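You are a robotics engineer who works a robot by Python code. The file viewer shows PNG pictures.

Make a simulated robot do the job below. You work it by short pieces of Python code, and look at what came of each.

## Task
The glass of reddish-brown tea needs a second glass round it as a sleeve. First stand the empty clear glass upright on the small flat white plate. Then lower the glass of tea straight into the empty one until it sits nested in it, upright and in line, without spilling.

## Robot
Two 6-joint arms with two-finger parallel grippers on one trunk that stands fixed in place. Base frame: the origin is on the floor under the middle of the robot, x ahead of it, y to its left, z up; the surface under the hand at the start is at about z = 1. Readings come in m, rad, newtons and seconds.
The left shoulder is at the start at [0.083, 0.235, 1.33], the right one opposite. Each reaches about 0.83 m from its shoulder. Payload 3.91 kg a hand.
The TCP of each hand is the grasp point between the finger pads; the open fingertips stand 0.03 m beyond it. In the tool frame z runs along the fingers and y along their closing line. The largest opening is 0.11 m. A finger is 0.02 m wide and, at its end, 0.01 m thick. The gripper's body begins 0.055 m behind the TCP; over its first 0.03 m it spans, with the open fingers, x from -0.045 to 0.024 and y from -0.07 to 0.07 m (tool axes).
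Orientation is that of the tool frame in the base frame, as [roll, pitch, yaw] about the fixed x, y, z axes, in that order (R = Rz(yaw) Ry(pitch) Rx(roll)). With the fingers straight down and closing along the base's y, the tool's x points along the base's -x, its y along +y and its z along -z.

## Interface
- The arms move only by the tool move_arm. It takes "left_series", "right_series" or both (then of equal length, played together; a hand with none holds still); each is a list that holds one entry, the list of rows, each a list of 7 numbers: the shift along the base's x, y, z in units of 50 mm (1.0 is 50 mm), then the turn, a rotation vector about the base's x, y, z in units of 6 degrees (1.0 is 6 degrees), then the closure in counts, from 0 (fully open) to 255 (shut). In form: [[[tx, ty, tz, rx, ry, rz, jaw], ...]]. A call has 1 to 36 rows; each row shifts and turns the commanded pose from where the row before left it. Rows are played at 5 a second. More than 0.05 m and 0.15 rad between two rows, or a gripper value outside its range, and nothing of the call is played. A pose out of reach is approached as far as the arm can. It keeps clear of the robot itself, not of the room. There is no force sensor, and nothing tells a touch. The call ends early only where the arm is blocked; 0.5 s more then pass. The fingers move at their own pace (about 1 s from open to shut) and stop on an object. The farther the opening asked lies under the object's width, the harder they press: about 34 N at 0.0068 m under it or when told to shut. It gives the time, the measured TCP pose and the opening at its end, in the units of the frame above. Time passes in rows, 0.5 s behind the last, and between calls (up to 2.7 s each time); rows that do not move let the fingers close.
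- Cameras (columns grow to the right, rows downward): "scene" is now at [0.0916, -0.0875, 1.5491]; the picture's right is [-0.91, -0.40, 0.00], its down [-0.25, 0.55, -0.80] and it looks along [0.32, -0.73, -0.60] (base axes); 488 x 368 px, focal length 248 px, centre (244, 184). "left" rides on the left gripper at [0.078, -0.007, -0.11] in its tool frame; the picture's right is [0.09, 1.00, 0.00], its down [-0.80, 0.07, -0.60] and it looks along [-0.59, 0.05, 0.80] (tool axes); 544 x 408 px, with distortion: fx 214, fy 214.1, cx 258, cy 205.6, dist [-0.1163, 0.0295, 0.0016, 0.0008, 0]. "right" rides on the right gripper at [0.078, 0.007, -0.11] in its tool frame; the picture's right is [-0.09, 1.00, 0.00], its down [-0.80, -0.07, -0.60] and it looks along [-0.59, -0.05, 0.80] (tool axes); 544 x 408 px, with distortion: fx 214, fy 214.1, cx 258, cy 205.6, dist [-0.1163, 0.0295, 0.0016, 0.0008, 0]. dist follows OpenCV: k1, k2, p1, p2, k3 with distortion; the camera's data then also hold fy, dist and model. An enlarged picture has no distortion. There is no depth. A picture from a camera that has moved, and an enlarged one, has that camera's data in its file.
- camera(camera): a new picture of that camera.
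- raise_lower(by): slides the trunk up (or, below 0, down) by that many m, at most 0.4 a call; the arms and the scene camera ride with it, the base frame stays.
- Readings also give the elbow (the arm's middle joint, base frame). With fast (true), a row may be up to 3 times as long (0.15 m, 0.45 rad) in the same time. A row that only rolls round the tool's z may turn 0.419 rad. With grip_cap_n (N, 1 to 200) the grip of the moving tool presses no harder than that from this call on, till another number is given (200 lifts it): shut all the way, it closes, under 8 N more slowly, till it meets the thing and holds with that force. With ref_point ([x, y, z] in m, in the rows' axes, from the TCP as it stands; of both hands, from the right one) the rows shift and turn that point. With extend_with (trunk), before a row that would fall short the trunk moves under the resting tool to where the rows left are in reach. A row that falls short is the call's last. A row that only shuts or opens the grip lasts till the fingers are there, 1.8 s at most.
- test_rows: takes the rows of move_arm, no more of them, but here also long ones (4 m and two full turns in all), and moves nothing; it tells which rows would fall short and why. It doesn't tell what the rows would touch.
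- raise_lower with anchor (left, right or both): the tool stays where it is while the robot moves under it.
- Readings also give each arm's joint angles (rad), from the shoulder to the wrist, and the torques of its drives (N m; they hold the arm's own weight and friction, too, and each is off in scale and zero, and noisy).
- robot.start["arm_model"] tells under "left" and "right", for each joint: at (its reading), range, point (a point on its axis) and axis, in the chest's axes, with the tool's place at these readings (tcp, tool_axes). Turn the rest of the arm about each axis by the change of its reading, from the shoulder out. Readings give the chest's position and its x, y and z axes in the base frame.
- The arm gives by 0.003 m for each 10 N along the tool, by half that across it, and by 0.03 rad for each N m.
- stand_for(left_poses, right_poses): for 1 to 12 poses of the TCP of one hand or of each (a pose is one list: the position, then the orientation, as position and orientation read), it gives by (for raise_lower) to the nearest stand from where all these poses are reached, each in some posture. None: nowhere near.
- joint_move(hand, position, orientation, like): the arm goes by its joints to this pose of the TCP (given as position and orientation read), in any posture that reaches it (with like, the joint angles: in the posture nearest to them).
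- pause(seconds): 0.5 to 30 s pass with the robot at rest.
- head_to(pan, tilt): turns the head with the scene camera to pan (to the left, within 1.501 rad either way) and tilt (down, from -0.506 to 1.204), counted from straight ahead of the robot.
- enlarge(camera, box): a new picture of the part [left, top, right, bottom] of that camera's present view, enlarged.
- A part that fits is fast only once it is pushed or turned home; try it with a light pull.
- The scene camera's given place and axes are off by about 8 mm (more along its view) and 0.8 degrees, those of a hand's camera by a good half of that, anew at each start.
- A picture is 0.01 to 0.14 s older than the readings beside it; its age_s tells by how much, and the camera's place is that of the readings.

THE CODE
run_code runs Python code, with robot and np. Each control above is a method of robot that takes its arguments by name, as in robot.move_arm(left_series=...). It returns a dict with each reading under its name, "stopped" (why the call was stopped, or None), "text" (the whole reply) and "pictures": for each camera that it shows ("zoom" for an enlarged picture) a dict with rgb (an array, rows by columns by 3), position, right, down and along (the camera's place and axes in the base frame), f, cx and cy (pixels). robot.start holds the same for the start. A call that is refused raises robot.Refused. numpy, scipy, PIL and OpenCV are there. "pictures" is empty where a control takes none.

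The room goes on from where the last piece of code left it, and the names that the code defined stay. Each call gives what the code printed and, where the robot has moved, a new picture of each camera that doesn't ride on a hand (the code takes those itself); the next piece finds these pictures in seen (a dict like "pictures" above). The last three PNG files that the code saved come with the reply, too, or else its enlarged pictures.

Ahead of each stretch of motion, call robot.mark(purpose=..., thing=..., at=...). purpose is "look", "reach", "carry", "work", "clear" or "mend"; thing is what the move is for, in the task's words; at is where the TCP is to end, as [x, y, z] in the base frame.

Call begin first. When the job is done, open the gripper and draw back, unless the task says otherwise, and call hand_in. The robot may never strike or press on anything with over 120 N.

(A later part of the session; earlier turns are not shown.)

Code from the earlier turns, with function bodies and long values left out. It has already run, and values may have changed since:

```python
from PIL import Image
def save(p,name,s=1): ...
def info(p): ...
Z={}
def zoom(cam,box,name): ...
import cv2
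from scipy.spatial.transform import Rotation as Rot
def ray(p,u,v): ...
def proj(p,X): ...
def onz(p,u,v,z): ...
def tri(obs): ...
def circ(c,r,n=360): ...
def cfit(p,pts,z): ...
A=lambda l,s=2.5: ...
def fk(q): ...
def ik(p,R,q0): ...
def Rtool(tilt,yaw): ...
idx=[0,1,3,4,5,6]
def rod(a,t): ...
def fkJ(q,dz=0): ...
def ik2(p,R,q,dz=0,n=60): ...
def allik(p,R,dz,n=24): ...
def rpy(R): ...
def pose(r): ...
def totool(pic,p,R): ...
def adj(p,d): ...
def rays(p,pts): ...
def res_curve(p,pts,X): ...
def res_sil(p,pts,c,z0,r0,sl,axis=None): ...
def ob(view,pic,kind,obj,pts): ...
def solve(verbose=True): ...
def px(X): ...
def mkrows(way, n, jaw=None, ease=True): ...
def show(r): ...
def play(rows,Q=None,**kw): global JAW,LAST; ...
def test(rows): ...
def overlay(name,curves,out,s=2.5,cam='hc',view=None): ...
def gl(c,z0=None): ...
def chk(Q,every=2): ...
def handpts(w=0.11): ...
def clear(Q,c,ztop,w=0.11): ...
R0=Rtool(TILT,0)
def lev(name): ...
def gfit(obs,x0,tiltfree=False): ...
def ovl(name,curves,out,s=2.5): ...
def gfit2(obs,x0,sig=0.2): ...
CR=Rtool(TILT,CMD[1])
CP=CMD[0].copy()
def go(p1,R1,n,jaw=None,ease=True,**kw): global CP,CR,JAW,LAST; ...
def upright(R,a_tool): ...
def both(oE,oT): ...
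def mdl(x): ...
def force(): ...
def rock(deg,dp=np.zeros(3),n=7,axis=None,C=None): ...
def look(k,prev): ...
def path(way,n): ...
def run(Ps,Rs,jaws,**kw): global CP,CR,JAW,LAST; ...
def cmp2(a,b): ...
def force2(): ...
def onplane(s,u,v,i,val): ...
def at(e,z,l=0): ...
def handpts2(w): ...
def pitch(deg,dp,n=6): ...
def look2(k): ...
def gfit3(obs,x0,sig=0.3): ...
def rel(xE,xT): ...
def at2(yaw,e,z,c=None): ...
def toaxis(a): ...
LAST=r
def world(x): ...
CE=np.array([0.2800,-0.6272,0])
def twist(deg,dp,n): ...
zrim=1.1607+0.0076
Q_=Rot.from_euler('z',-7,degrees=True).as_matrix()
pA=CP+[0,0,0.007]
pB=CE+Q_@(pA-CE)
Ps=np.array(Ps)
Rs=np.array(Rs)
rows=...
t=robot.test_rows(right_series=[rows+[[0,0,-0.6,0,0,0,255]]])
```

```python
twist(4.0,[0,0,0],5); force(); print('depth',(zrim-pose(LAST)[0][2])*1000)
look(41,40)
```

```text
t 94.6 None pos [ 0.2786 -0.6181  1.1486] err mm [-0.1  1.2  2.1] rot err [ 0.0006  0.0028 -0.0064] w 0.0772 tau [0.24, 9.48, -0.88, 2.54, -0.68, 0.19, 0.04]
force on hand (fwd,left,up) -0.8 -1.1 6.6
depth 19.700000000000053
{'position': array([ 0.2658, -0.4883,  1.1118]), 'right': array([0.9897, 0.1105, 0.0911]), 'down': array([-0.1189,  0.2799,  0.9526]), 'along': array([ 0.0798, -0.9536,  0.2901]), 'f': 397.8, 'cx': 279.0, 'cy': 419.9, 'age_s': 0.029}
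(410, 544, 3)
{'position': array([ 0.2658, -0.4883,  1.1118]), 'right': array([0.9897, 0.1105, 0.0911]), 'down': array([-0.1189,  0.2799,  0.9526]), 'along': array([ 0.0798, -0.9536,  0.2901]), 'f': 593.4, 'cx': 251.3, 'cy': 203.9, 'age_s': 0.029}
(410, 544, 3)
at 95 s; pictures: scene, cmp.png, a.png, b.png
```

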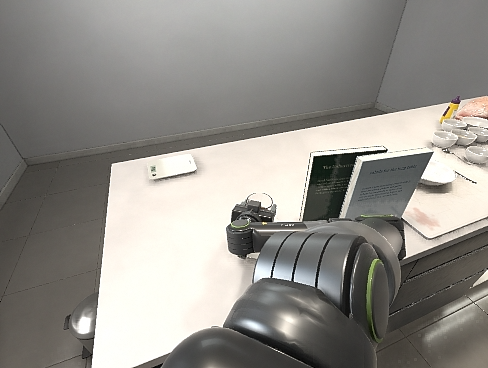

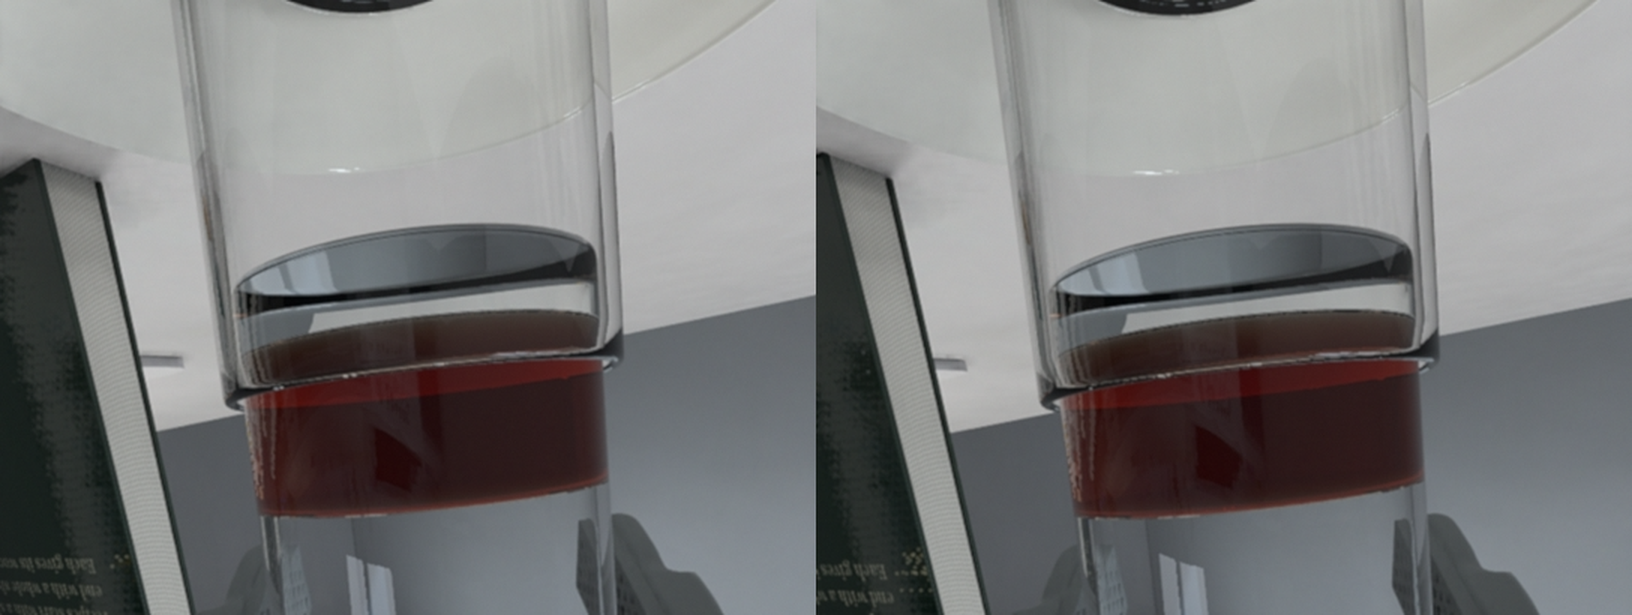

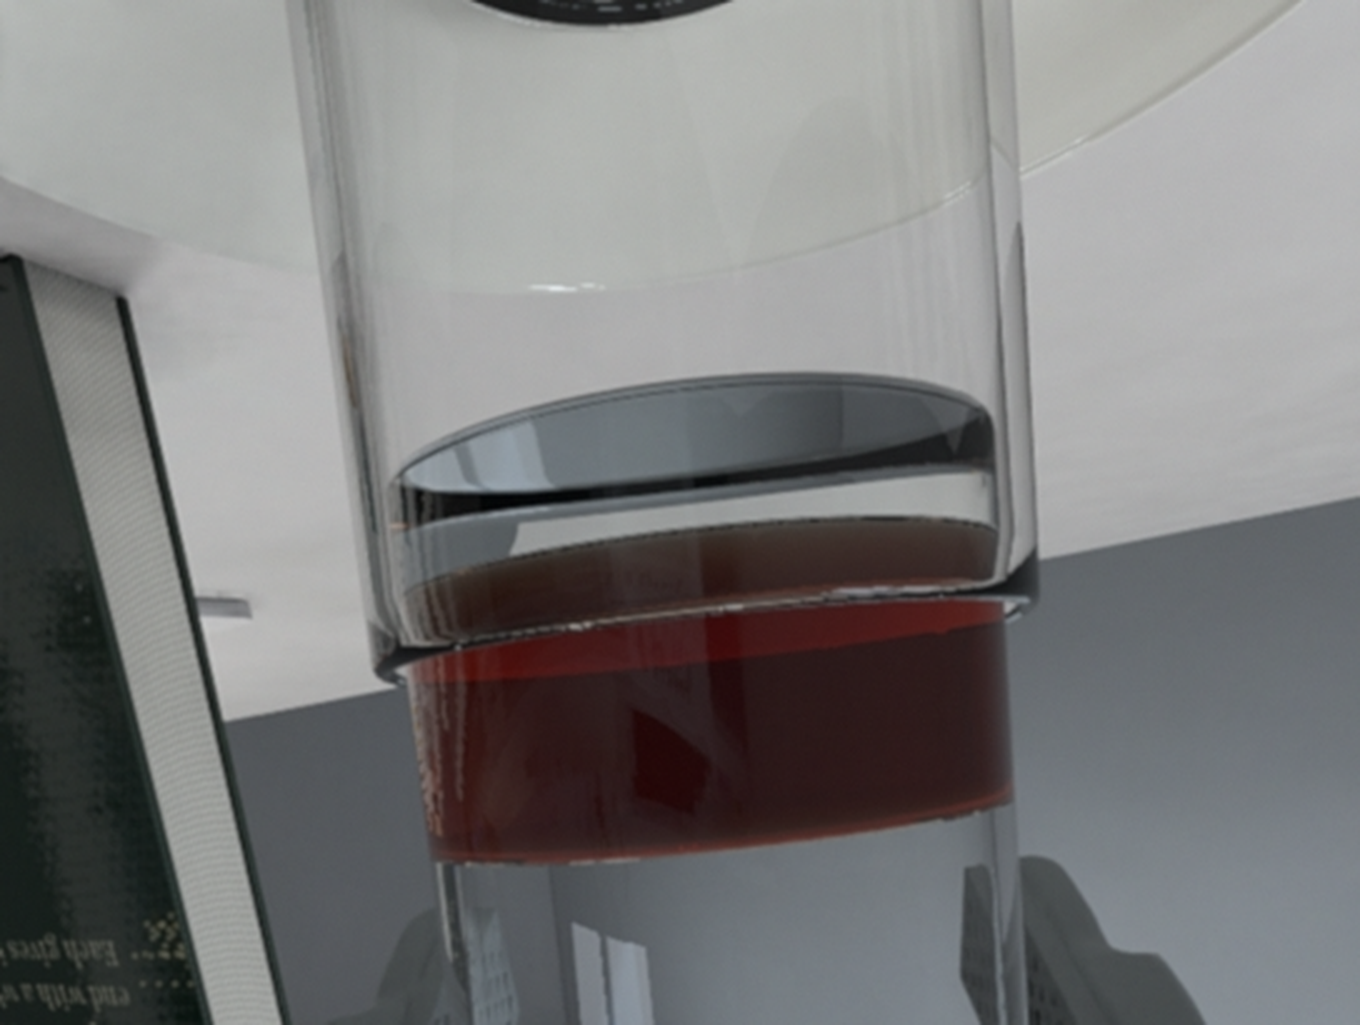

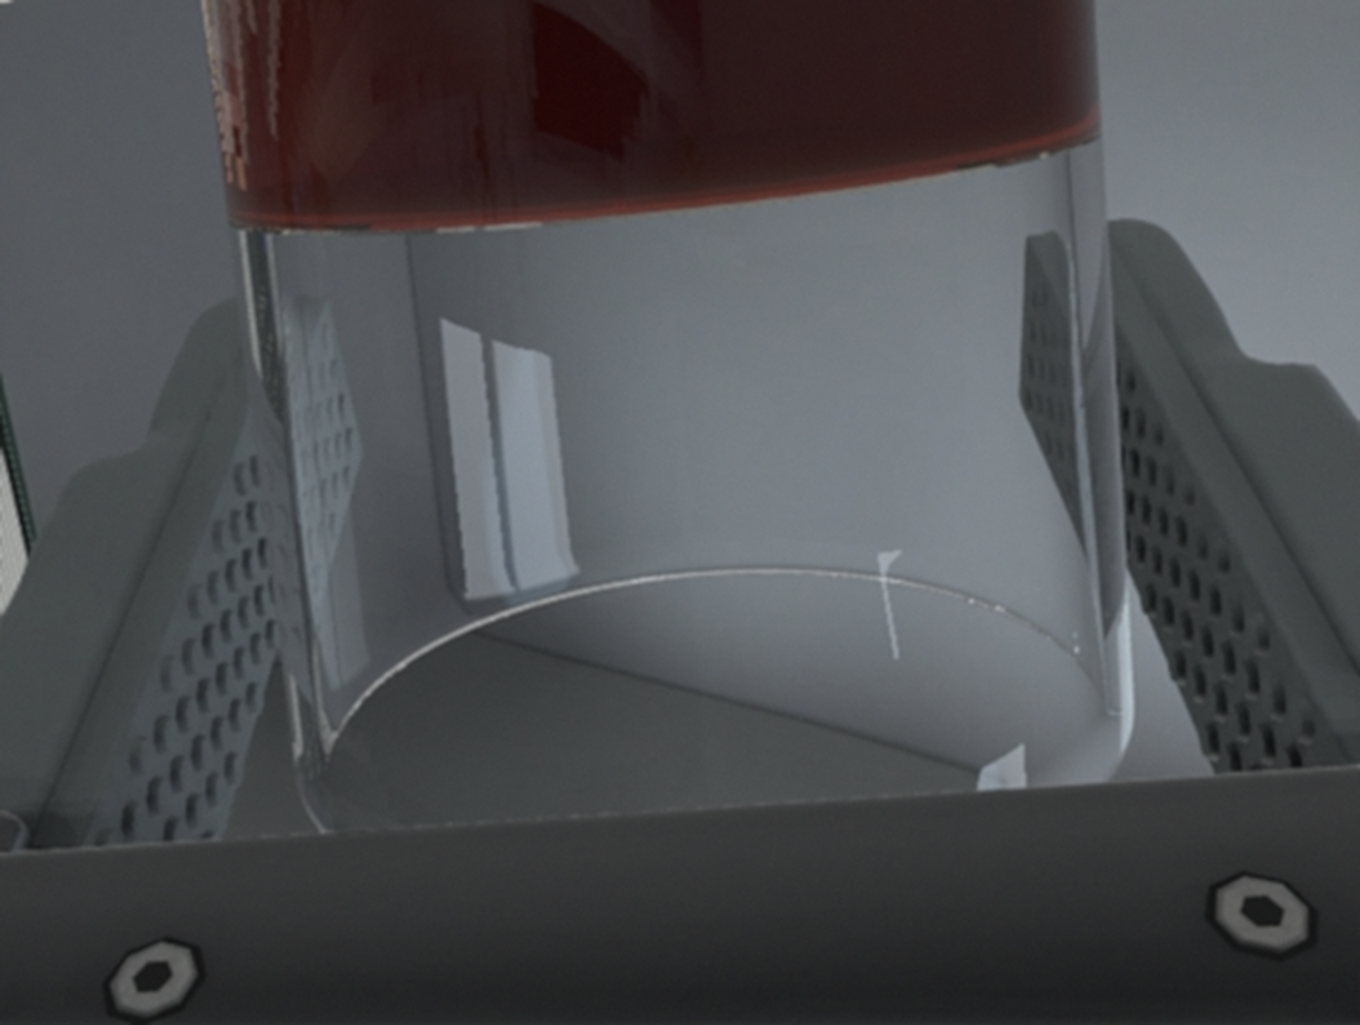

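```python
def shift(a,b,box):
    x0,y0,x1,y1=box
    ga=cv2.cvtColor(Z[a]['rgb'],cv2.COLOR_RGB2GRAY).astype(np.float32); gb=cv2.cvtColor(Z[b]['rgb'],cv2.COLOR_RGB2GRAY).astype(np.float32)
    return ga,gb
def edge(name,x0,x1,y0,y1,slope,sign,ch=None):
    im=Z[name]['rgb'].astype(np.float32); g=im.mean(2) if ch is None else im[...,0]-im[...,1]
    from scipy.ndimage import map_coordinates,gaussian_filter1d
    xs=np.arange(x0,x1); ys=np.arange(y0,y1,0.05)
    P=np.mean([map_coordinates(g,[ys+slope*(x-(x0+x1)/2),np.full_like(ys,x)],order=3) for x in xs],0)
    d=gaussian_filter1d(P,10,order=1)*sign; return ys[d.argmax()]
for k in range(37,42):
    n=f'r{k}_gap'
    print(n,'tea base',round(edge(n,300,330,145,153,0.0,-1),2),'rim near',round(edge(n,290,330,236,246,-0.1,1,'r'),2),'rim L',round(edge(n,190,215,250,262,-0.17,1,'r'),2),'rim R',round(edge(n,365,390,232,244,0,1,'r'),2),'sleeve foot',round(edge(n,232,250,2,16,0,1),2))
zoom('right',[170,0,340,128],'r41_E'); save(Z['r41_E'],'a.png',2.5)
zoom('right',[190,100,260,152],'r41_L'); save(Z['r41_L'],'b.png',2.5)
zoom('right',[262,92,332,144],'r41_R'); save(Z['r41_R'],'c.png',2.5)
for f in 'abc': Image.open(f+'.png').save(f+'.png')
```

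```text
r37_gap tea base 148.8 rim near 240.65 rim L 253.9 rim R 236.9 sleeve foot 5.5
r38_gap tea base 148.6 rim near 240.15 rim L 253.3 rim R 236.9 sleeve foot 7.9
r39_gap tea base 148.65 rim near 241.35 rim L 254.55 rim R 237.75 sleeve foot 6.95
r40_gap tea base 148.65 rim near 243.3 rim L 256.5 rim R 239.15 sleeve foot 8.0
r41_gap tea base 148.55 rim near 243.4 rim L 256.55 rim R 239.55 sleeve foot 9.55
{'position': array([ 0.2658, -0.4883,  1.1118]), 'right': array([0.9897, 0.1105, 0.0911]), 'down': array([-0.1189,  0.2799,  0.9526]), 'along': array([ 0.0798, -0.9536,  0.2901]), 'f': 576.2, 'cx': 282.1, 'cy': 622.1, 'age_s': 0.029}
(410, 544, 3)
{'position': array([ 0.2658, -0.4883,  1.1118]), 'right': array([0.9897, 0.1105, 0.0911]), 'down': array([-0.1189,  0.2799,  0.9526]), 'along': array([ 0.0798, -0.9536,  0.2901]), 'f': 1557.5, 'cx': 522.9, 'cy': 802.5, 'age_s': 0.029}
(410, 544, 3)
{'position': array([ 0.2658, -0.4883,  1.1118]), 'right': array([0.9897, 0.1105, 0.0911]), 'down': array([-0.1189,  0.2799,  0.9526]), 'along': array([ 0.0798, -0.9536,  0.2901]), 'f': 1536.8, 'cx': -20.8, 'cy': 856.6, 'age_s': 0.029}
(410, 544, 3)
at 95 s; pictures: a.png, b.png, c.png
```

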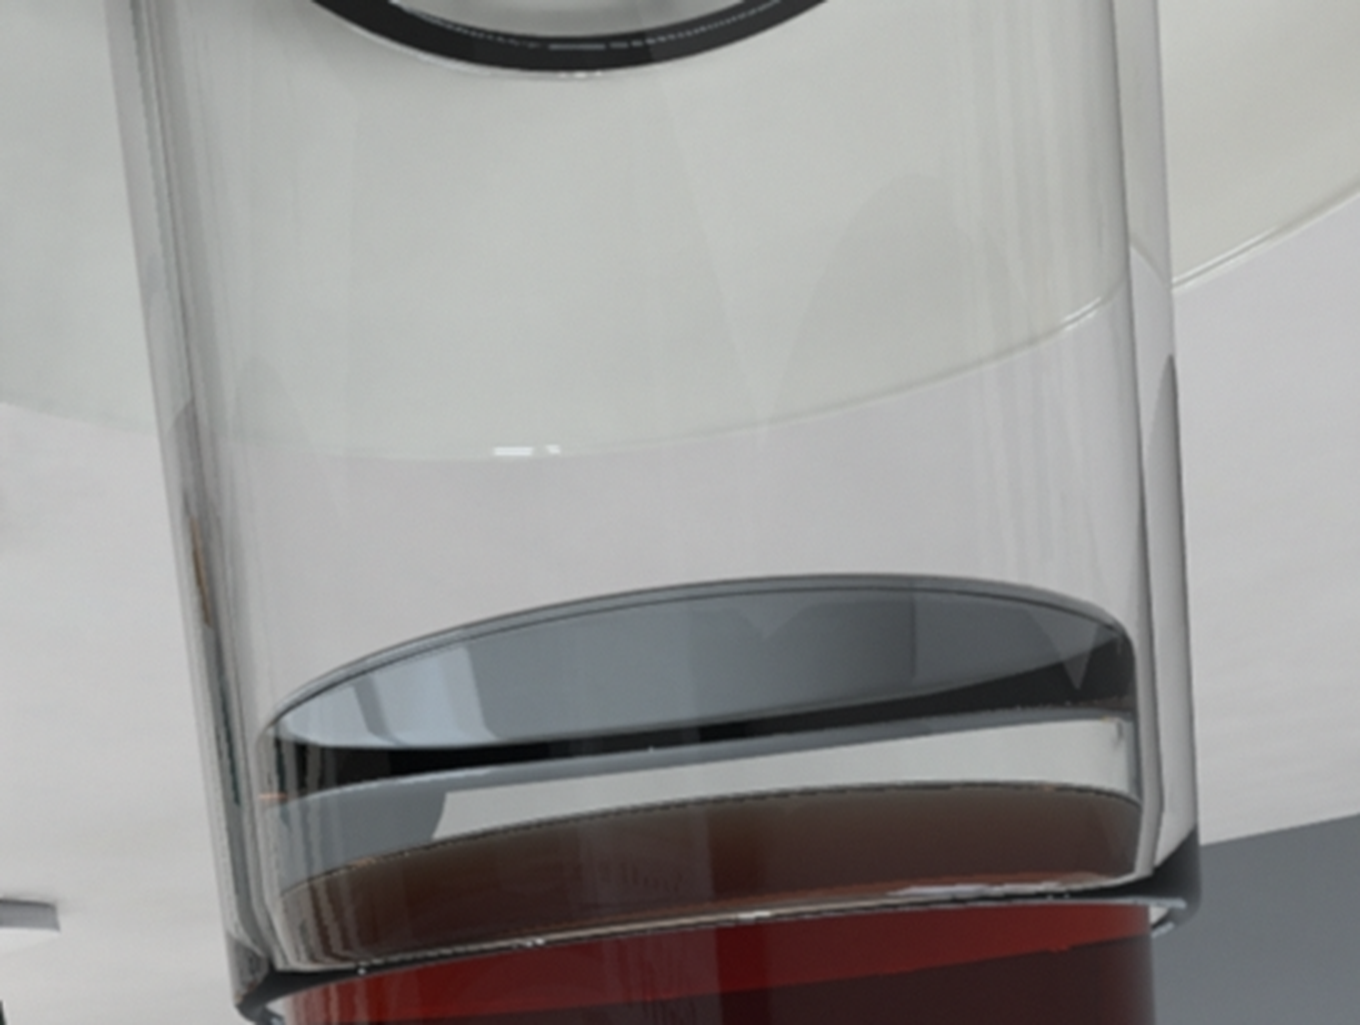

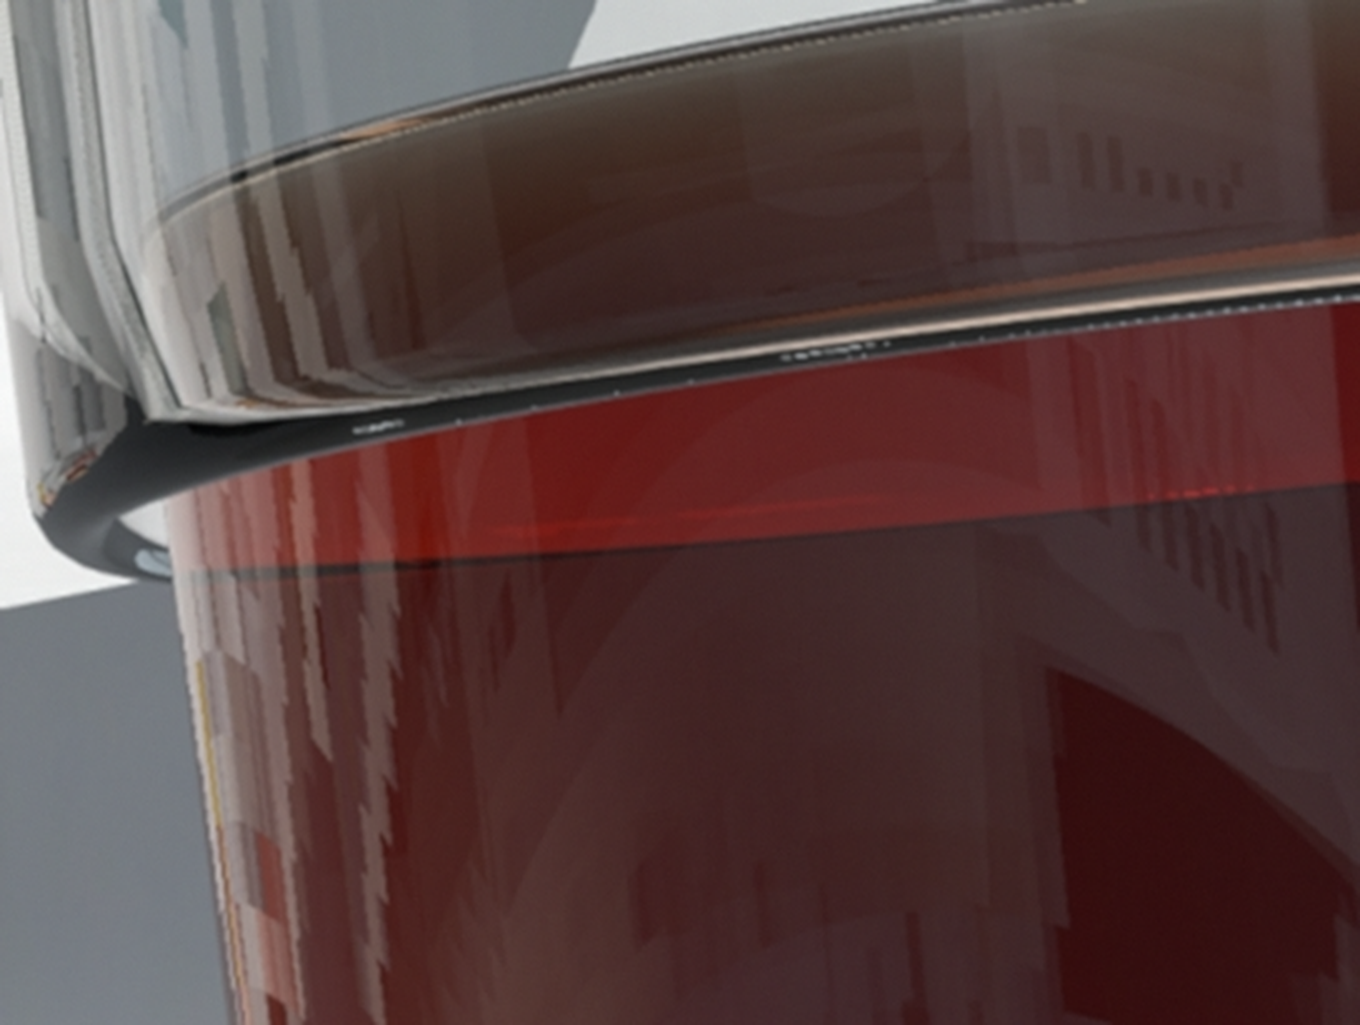

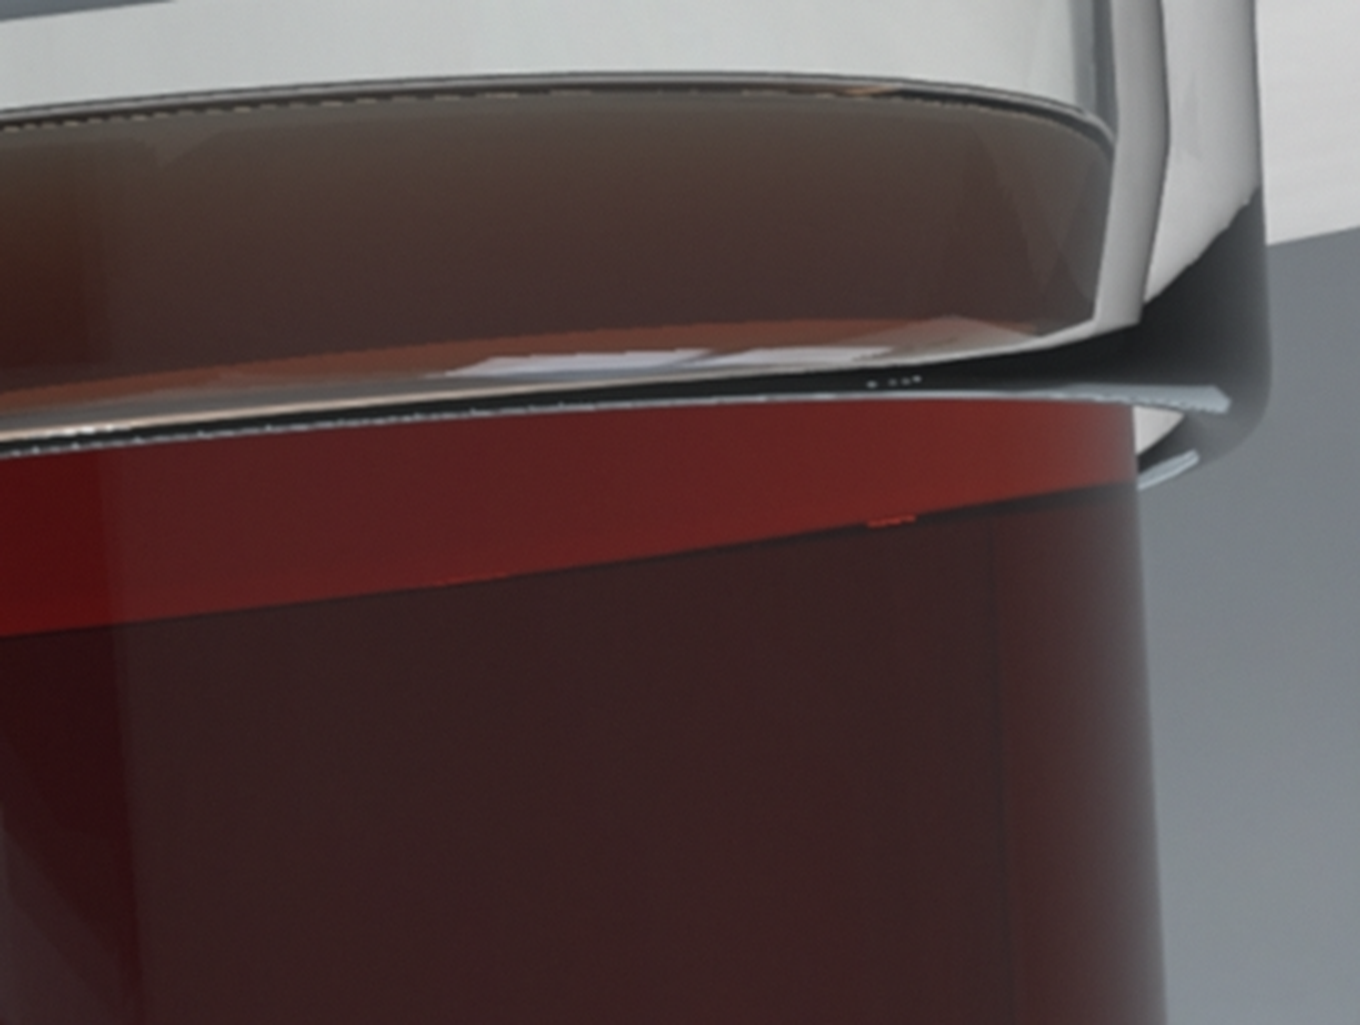

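```python
robot.mark(purpose='mend',thing='glass of tea',at=[float(CP[0]),float(CP[1]),1.1522])
go([CP[0],CP[1],1.1522],CR,3); force(); print('depth by hand',(zrim-pose(LAST)[0][2])*1000)
def meas(n):
    r=robot.enlarge(camera='right',box=[150,5,360,200]); Z[n]=r['pictures']['zoom']
    print(n,'tea base',round(edge(n,300,330,145,153,0.0,-1),2),'rim near',round(edge(n,290,330,222,250,-0.1,1,'r'),2),'rim L',round(edge(n,190,215,238,266,-0.17,1,'r'),2),'rim R',round(edge(n,365,390,222,248,0,1,'r'),2),'sleeve foot',round(edge(n,232,250,1,16,0,1),2))
meas('r42_gap')
LAST=robot.pause(seconds=4); print(LAST['right_position'],LAST['right_joint torques']); meas('r43_gap')
```

```text
t 95.7 None pos [ 0.2794 -0.6186  1.1527] err mm [0.7 0.7 0.5] rot err [ 0.0039  0.0005 -0.0009] w 0.0772 tau [1.84, 12.15, -0.88, 3.73, -2.19, -0.39, -0.01]
force on hand (fwd,left,up) -0.1 0.4 -2.7
depth by hand 15.600000000000058
r42_gap tea base 148.55 rim near 243.35 rim L 256.15 rim R 239.4 sleeve foot 9.8
[0.2794, -0.6191, 1.1524] [1.97, 12.64, -0.94, 4.09, -2.08, -0.43, 0.03]
r43_gap tea base 148.55 rim near 241.45 rim L 254.55 rim R 237.9 sleeve foot 8.8
at 100 s; pictures: scene, 242_zoom.png, 244_zoom.png
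```

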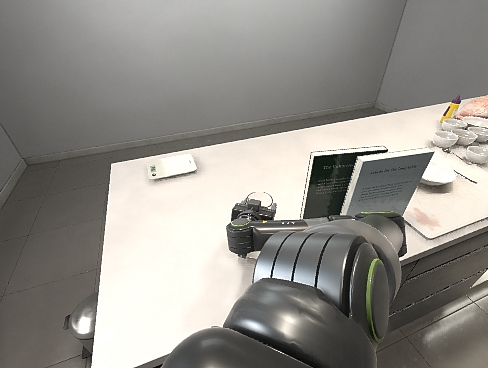

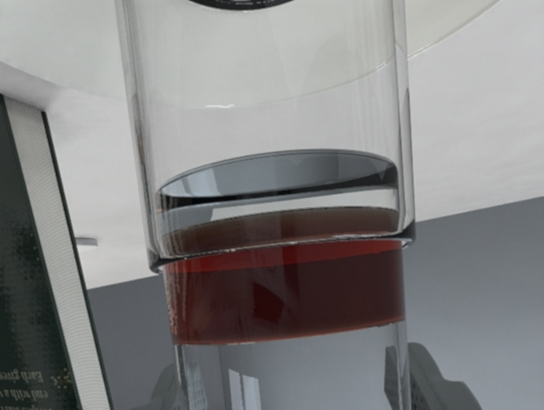

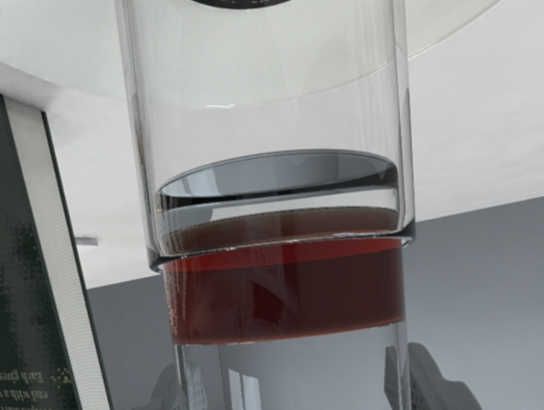

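```python
go(CP+[0,0,-0.0012],CR,5); meas('r44_gap')
for k in range(4):
    LAST=robot.pause(seconds=3); print(LAST['time_s'],LAST['right_position'],LAST['right_joint torques']); meas('r45_gap')
    if LAST['right_joint torques'][4]>-1.8: break
look(45,41)
```

```text
t 100.7 None pos [ 0.2789 -0.6213  1.1507] err mm [ 0.2 -2.  -0.3] rot err [ 0.0018  0.0016 -0.0026] w 0.0772 tau [2.37, 12.34, -0.94, 3.89, -2.13, -0.42, -0.01]
r44_gap tea base 148.55 rim near 241.1 rim L 254.2 rim R 237.7 sleeve foot 8.4
103.7 [0.2791, -0.6212, 1.1508] [2.01, 12.63, -0.85, 4.12, -2.1, -0.42, 0.01]
r45_gap tea base 148.55 rim near 239.85 rim L 253.05 rim R 236.2 sleeve foot 7.7
106.7 [0.2775, -0.6201, 1.1515] [1.95, 11.47, -0.89, 3.62, -1.67, -0.23, -0.01]
r45_gap tea base 148.55 rim near 230.6 rim L 242.65 rim R 226.55 sleeve foot 4.65
{'position': array([ 0.2676, -0.4905,  1.1153]), 'right': array([0.9888, 0.1148, 0.095 ]), 'down': array([-0.124 ,  0.2802,  0.9519]), 'along': array([ 0.0827, -0.9531,  0.2914]), 'f': 397.8, 'cx': 279.0, 'cy': 419.9, 'age_s': 0.024}
(410, 544, 3)
{'position': array([ 0.2676, -0.4905,  1.1153]), 'right': array([0.9888, 0.1148, 0.095 ]), 'down': array([-0.124 ,  0.2802,  0.9519]), 'along': array([ 0.0827, -0.9531,  0.2914]), 'f': 593.4, 'cx': 251.3, 'cy': 203.9, 'age_s': 0.024}
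(410, 544, 3)
at 107 s; pictures: scene, cmp.png, a.png, b.png
```

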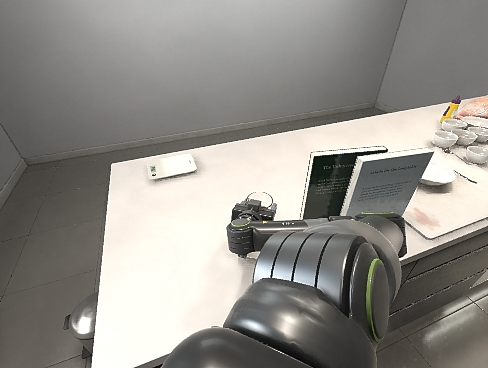

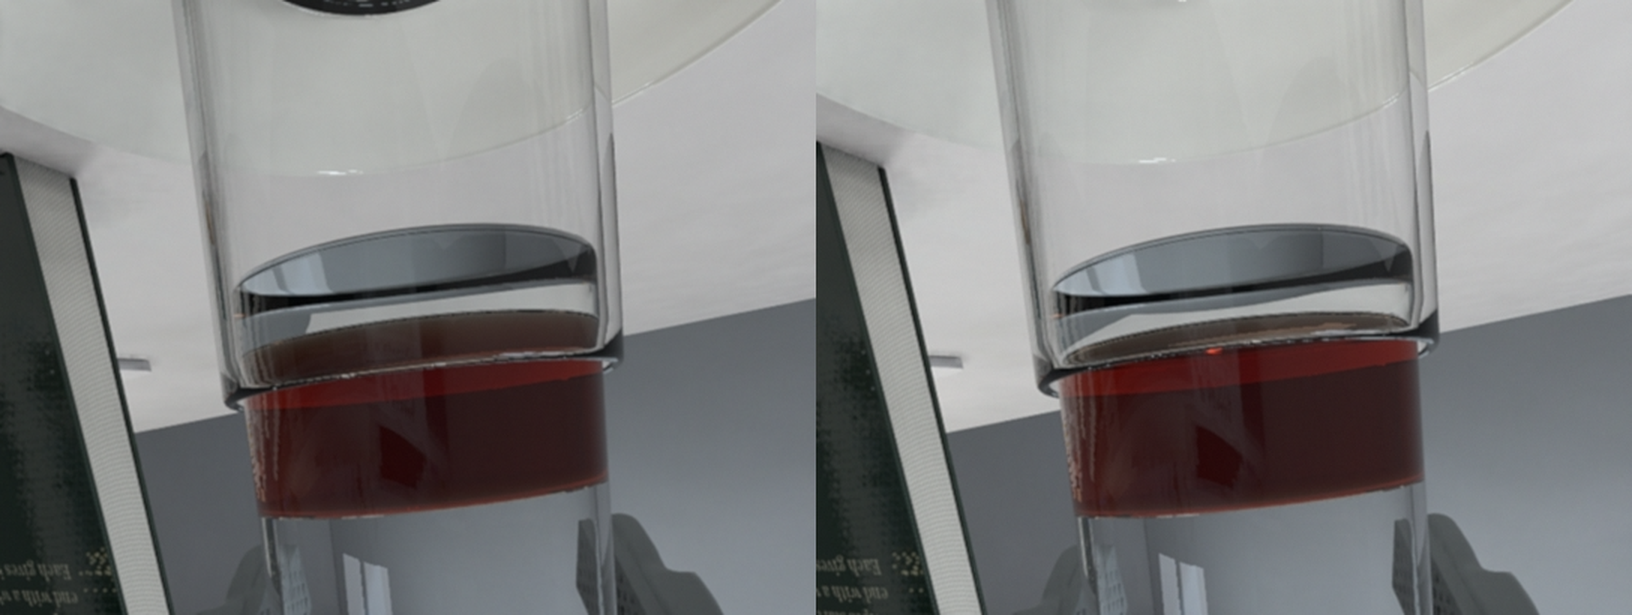

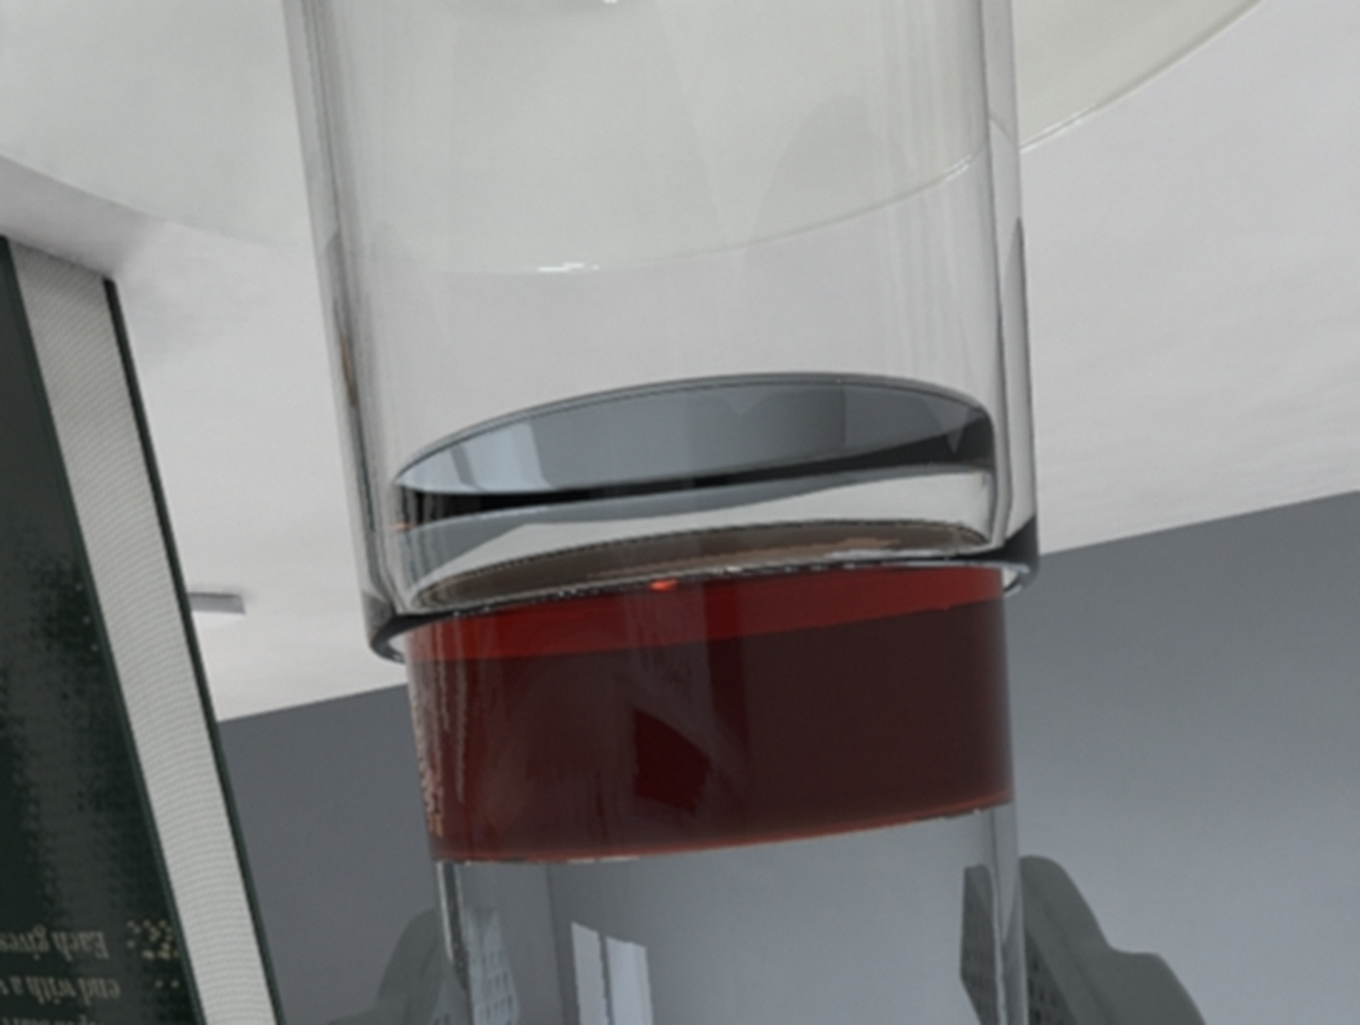

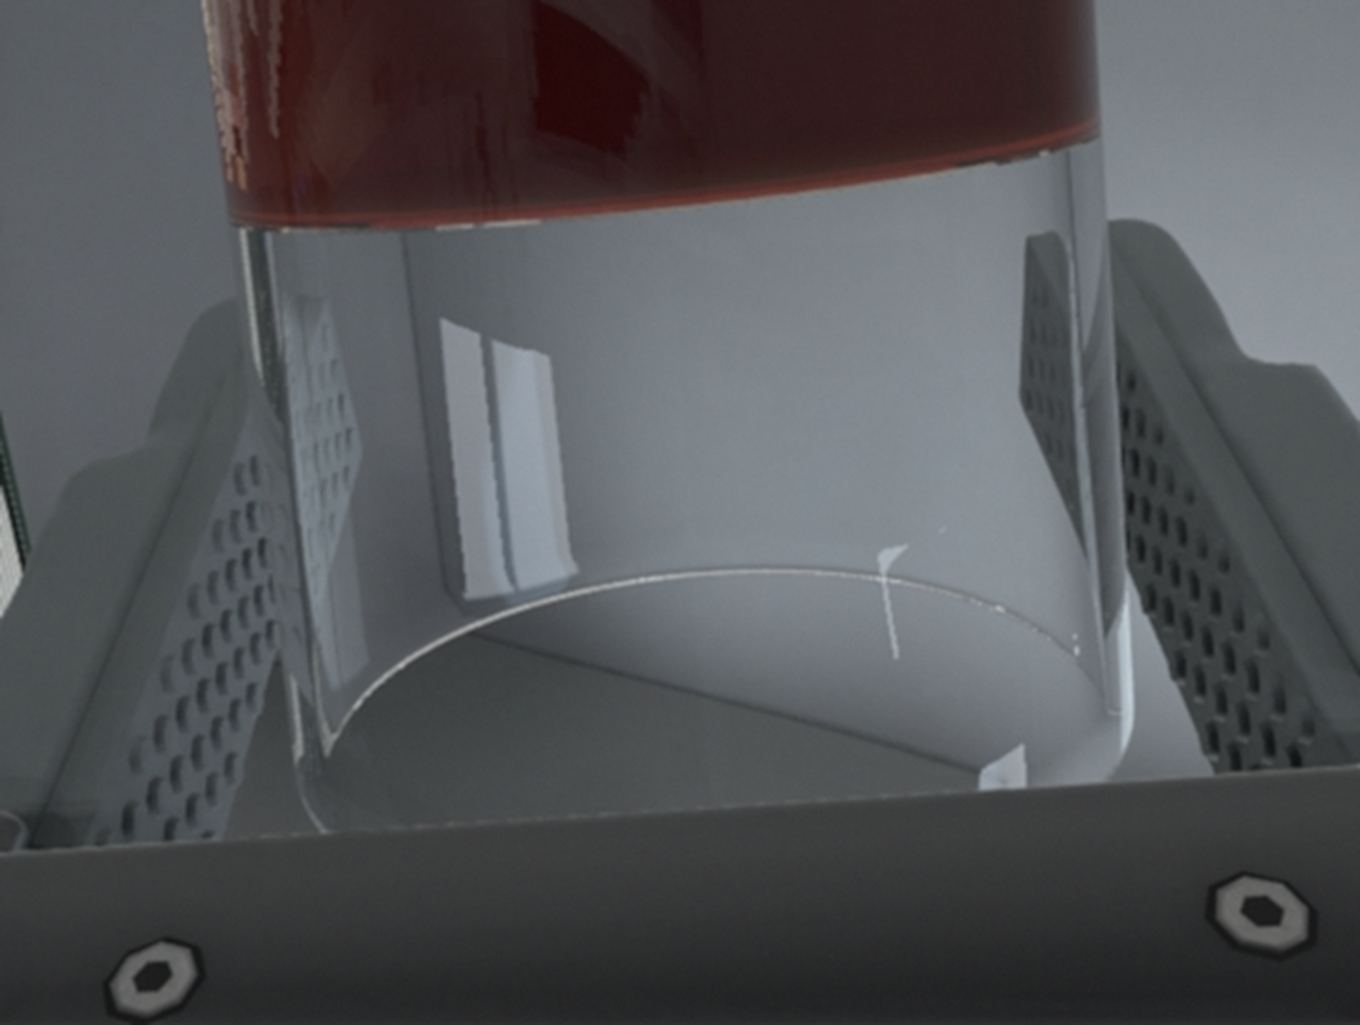

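```python
zoom('right',[180,0,340,120],'r45_E'); save(Z['r45_E'],'a.png',2.5)
zoom('right',[195,85,330,186],'r45_m'); save(Z['r45_m'],'b.png',2.5)
Image.open('a.png').save('a.png');Image.open('b.png').save('b.png')
```

```text
{'position': array([ 0.2676, -0.4905,  1.1153]), 'right': array([0.9888, 0.1148, 0.095 ]), 'down': array([-0.124 ,  0.2802,  0.9519]), 'along': array([ 0.0827, -0.9531,  0.2914]), 'f': 612.1, 'cx': 266.5, 'cy': 659.3, 'age_s': 0.024}
(410, 544, 3)
{'position': array([ 0.2676, -0.4905,  1.1153]), 'right': array([0.9888, 0.1148, 0.095 ]), 'down': array([-0.124 ,  0.2802,  0.9519]), 'along': array([ 0.0827, -0.9531,  0.2914]), 'f': 815.9, 'cx': 254.0, 'cy': 484.4, 'age_s': 0.024}
(410, 544, 3)
at 107 s; pictures: r45_m.png, a.png, b.png
```

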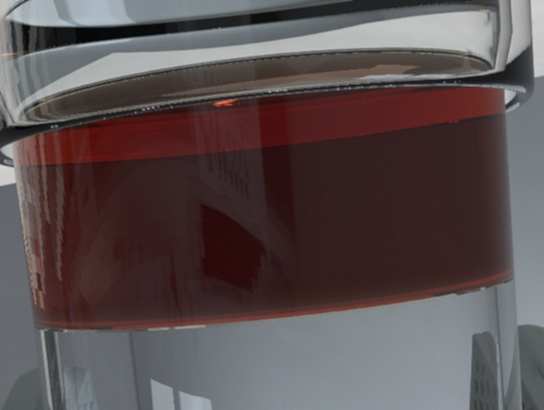

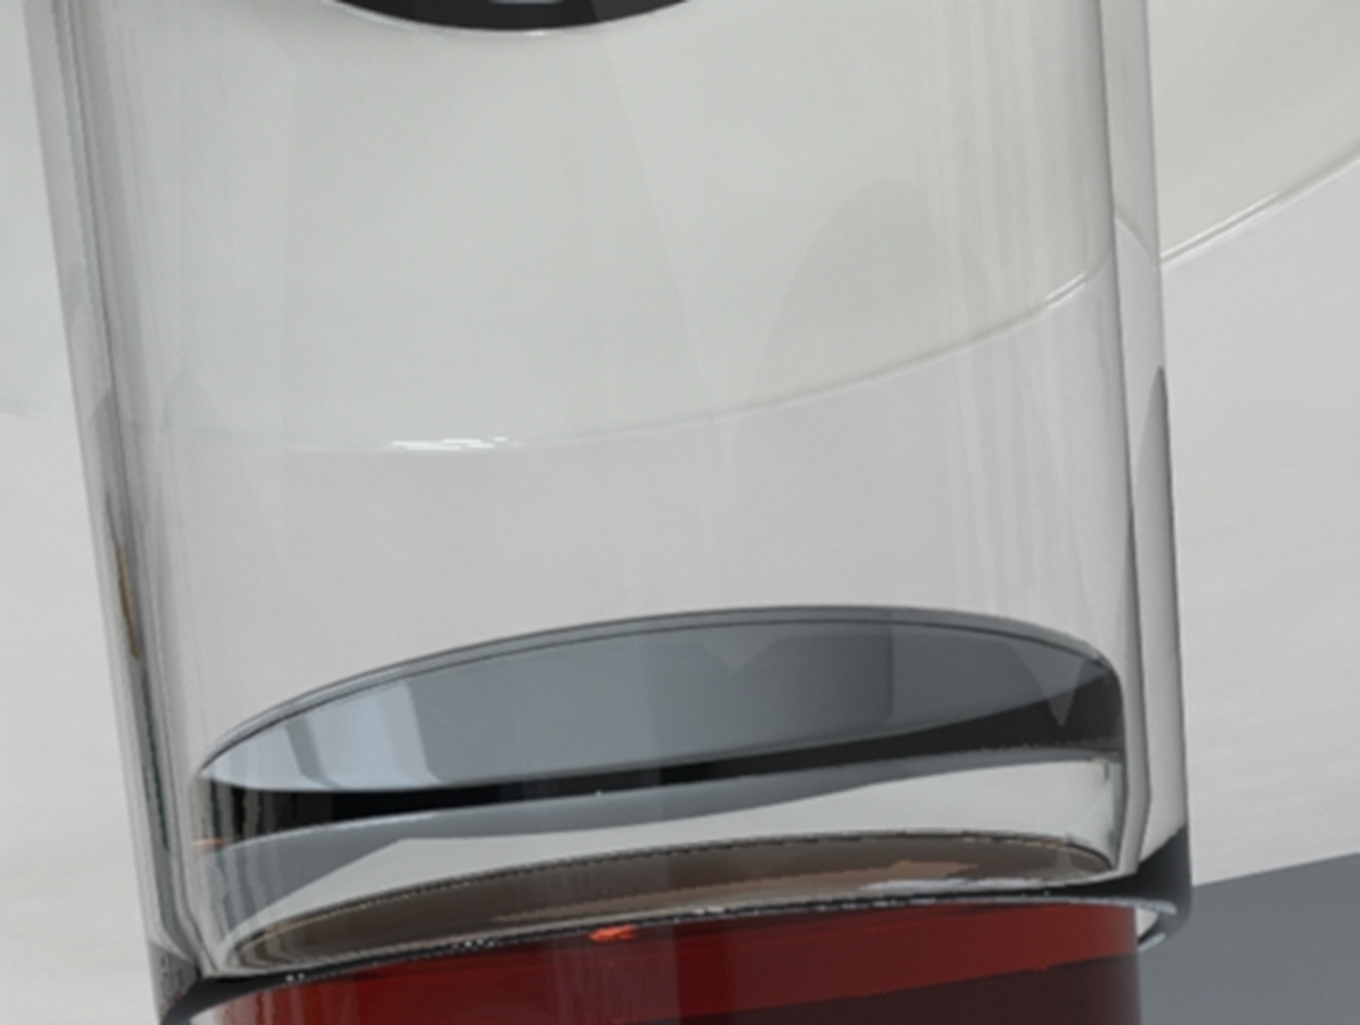

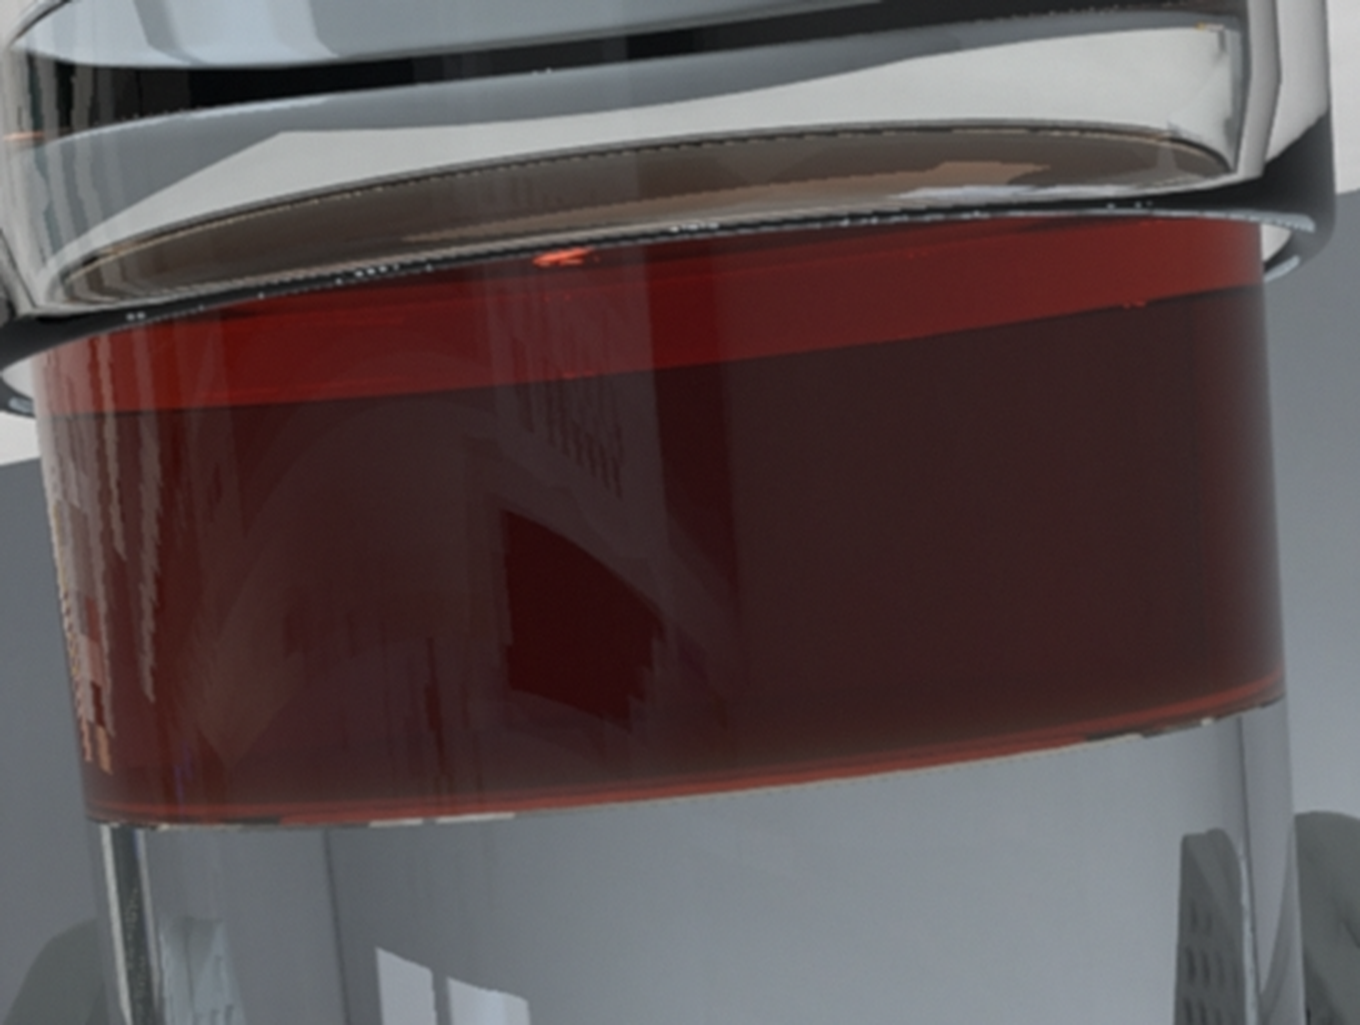

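```python
robot.mark(purpose='carry',thing='glass of tea',at=[float(CP[0]),float(CP[1]),1.135])
pm,Rm=pose(LAST); CE=pm+(Rm@R0.T)@np.array([0.0066,-0.0003,-0.06]); CE[2]=0; print(CE)
twist(7.0,[0,0,0.0008],6); force(); print('depth',(zrim-pose(LAST)[0][2])*1000); meas('r46_gap')
ref=np.array(LAST['right_joint torques'])[idx]
def probe(step=0.002,n=12,lim=-1.3,dmax=0.044):
    for k in range(n):
        go(CP+[0,0,-step],CR,1,ease=False); F=force(); d=zrim-pose(LAST)[0][2]; print('depth',round(d*1000,1))
        if LAST['right_joint torques'][4]>lim or d>dmax: break
probe()
look(47,45)
```

```text
[ 0.2788 -0.6272  0.    ]
t 108.2 None pos [ 0.277  -0.6189  1.1525] err mm [-0.8  0.5  0.7] rot err [-0.0004  0.0055 -0.0041] w 0.0772 tau [0.51, 11.54, -0.95, 3.89, -1.47, -0.25, 0.01]
force on hand (fwd,left,up) 2.1 0.6 0.3
depth 15.800000000000036
r46_gap tea base 148.4 rim near 227.15 rim L 241.05 rim R 225.5 sleeve foot 4.65
t 108.6 None pos [ 0.2781 -0.6188  1.1504] err mm [0.3 0.6 0.6] rot err [-0.002   0.0037 -0.0044] w 0.0772 tau [0.54, 10.24, -0.87, 3.23, -1.26, -0.28, 0.03]
force on hand (fwd,left,up) -0.8 0.4 1.9
depth 17.9
{'position': array([ 0.2507, -0.4927,  1.1135]), 'right': array([0.9685, 0.2321, 0.0903]), 'down': array([-0.1521,  0.264 ,  0.9525]), 'along': array([ 0.1972, -0.9362,  0.291 ]), 'f': 397.8, 'cx': 279.0, 'cy': 419.9, 'age_s': 0.029}
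(410, 544, 3)
{'position': array([ 0.2507, -0.4927,  1.1135]), 'right': array([0.9685, 0.2321, 0.0903]), 'down': array([-0.1521,  0.264 ,  0.9525]), 'along': array([ 0.1972, -0.9362,  0.291 ]), 'f': 593.4, 'cx': 251.3, 'cy': 203.9, 'age_s': 0.029}
(410, 544, 3)
at 109 s; pictures: scene, cmp.png, a.png, b.png
```

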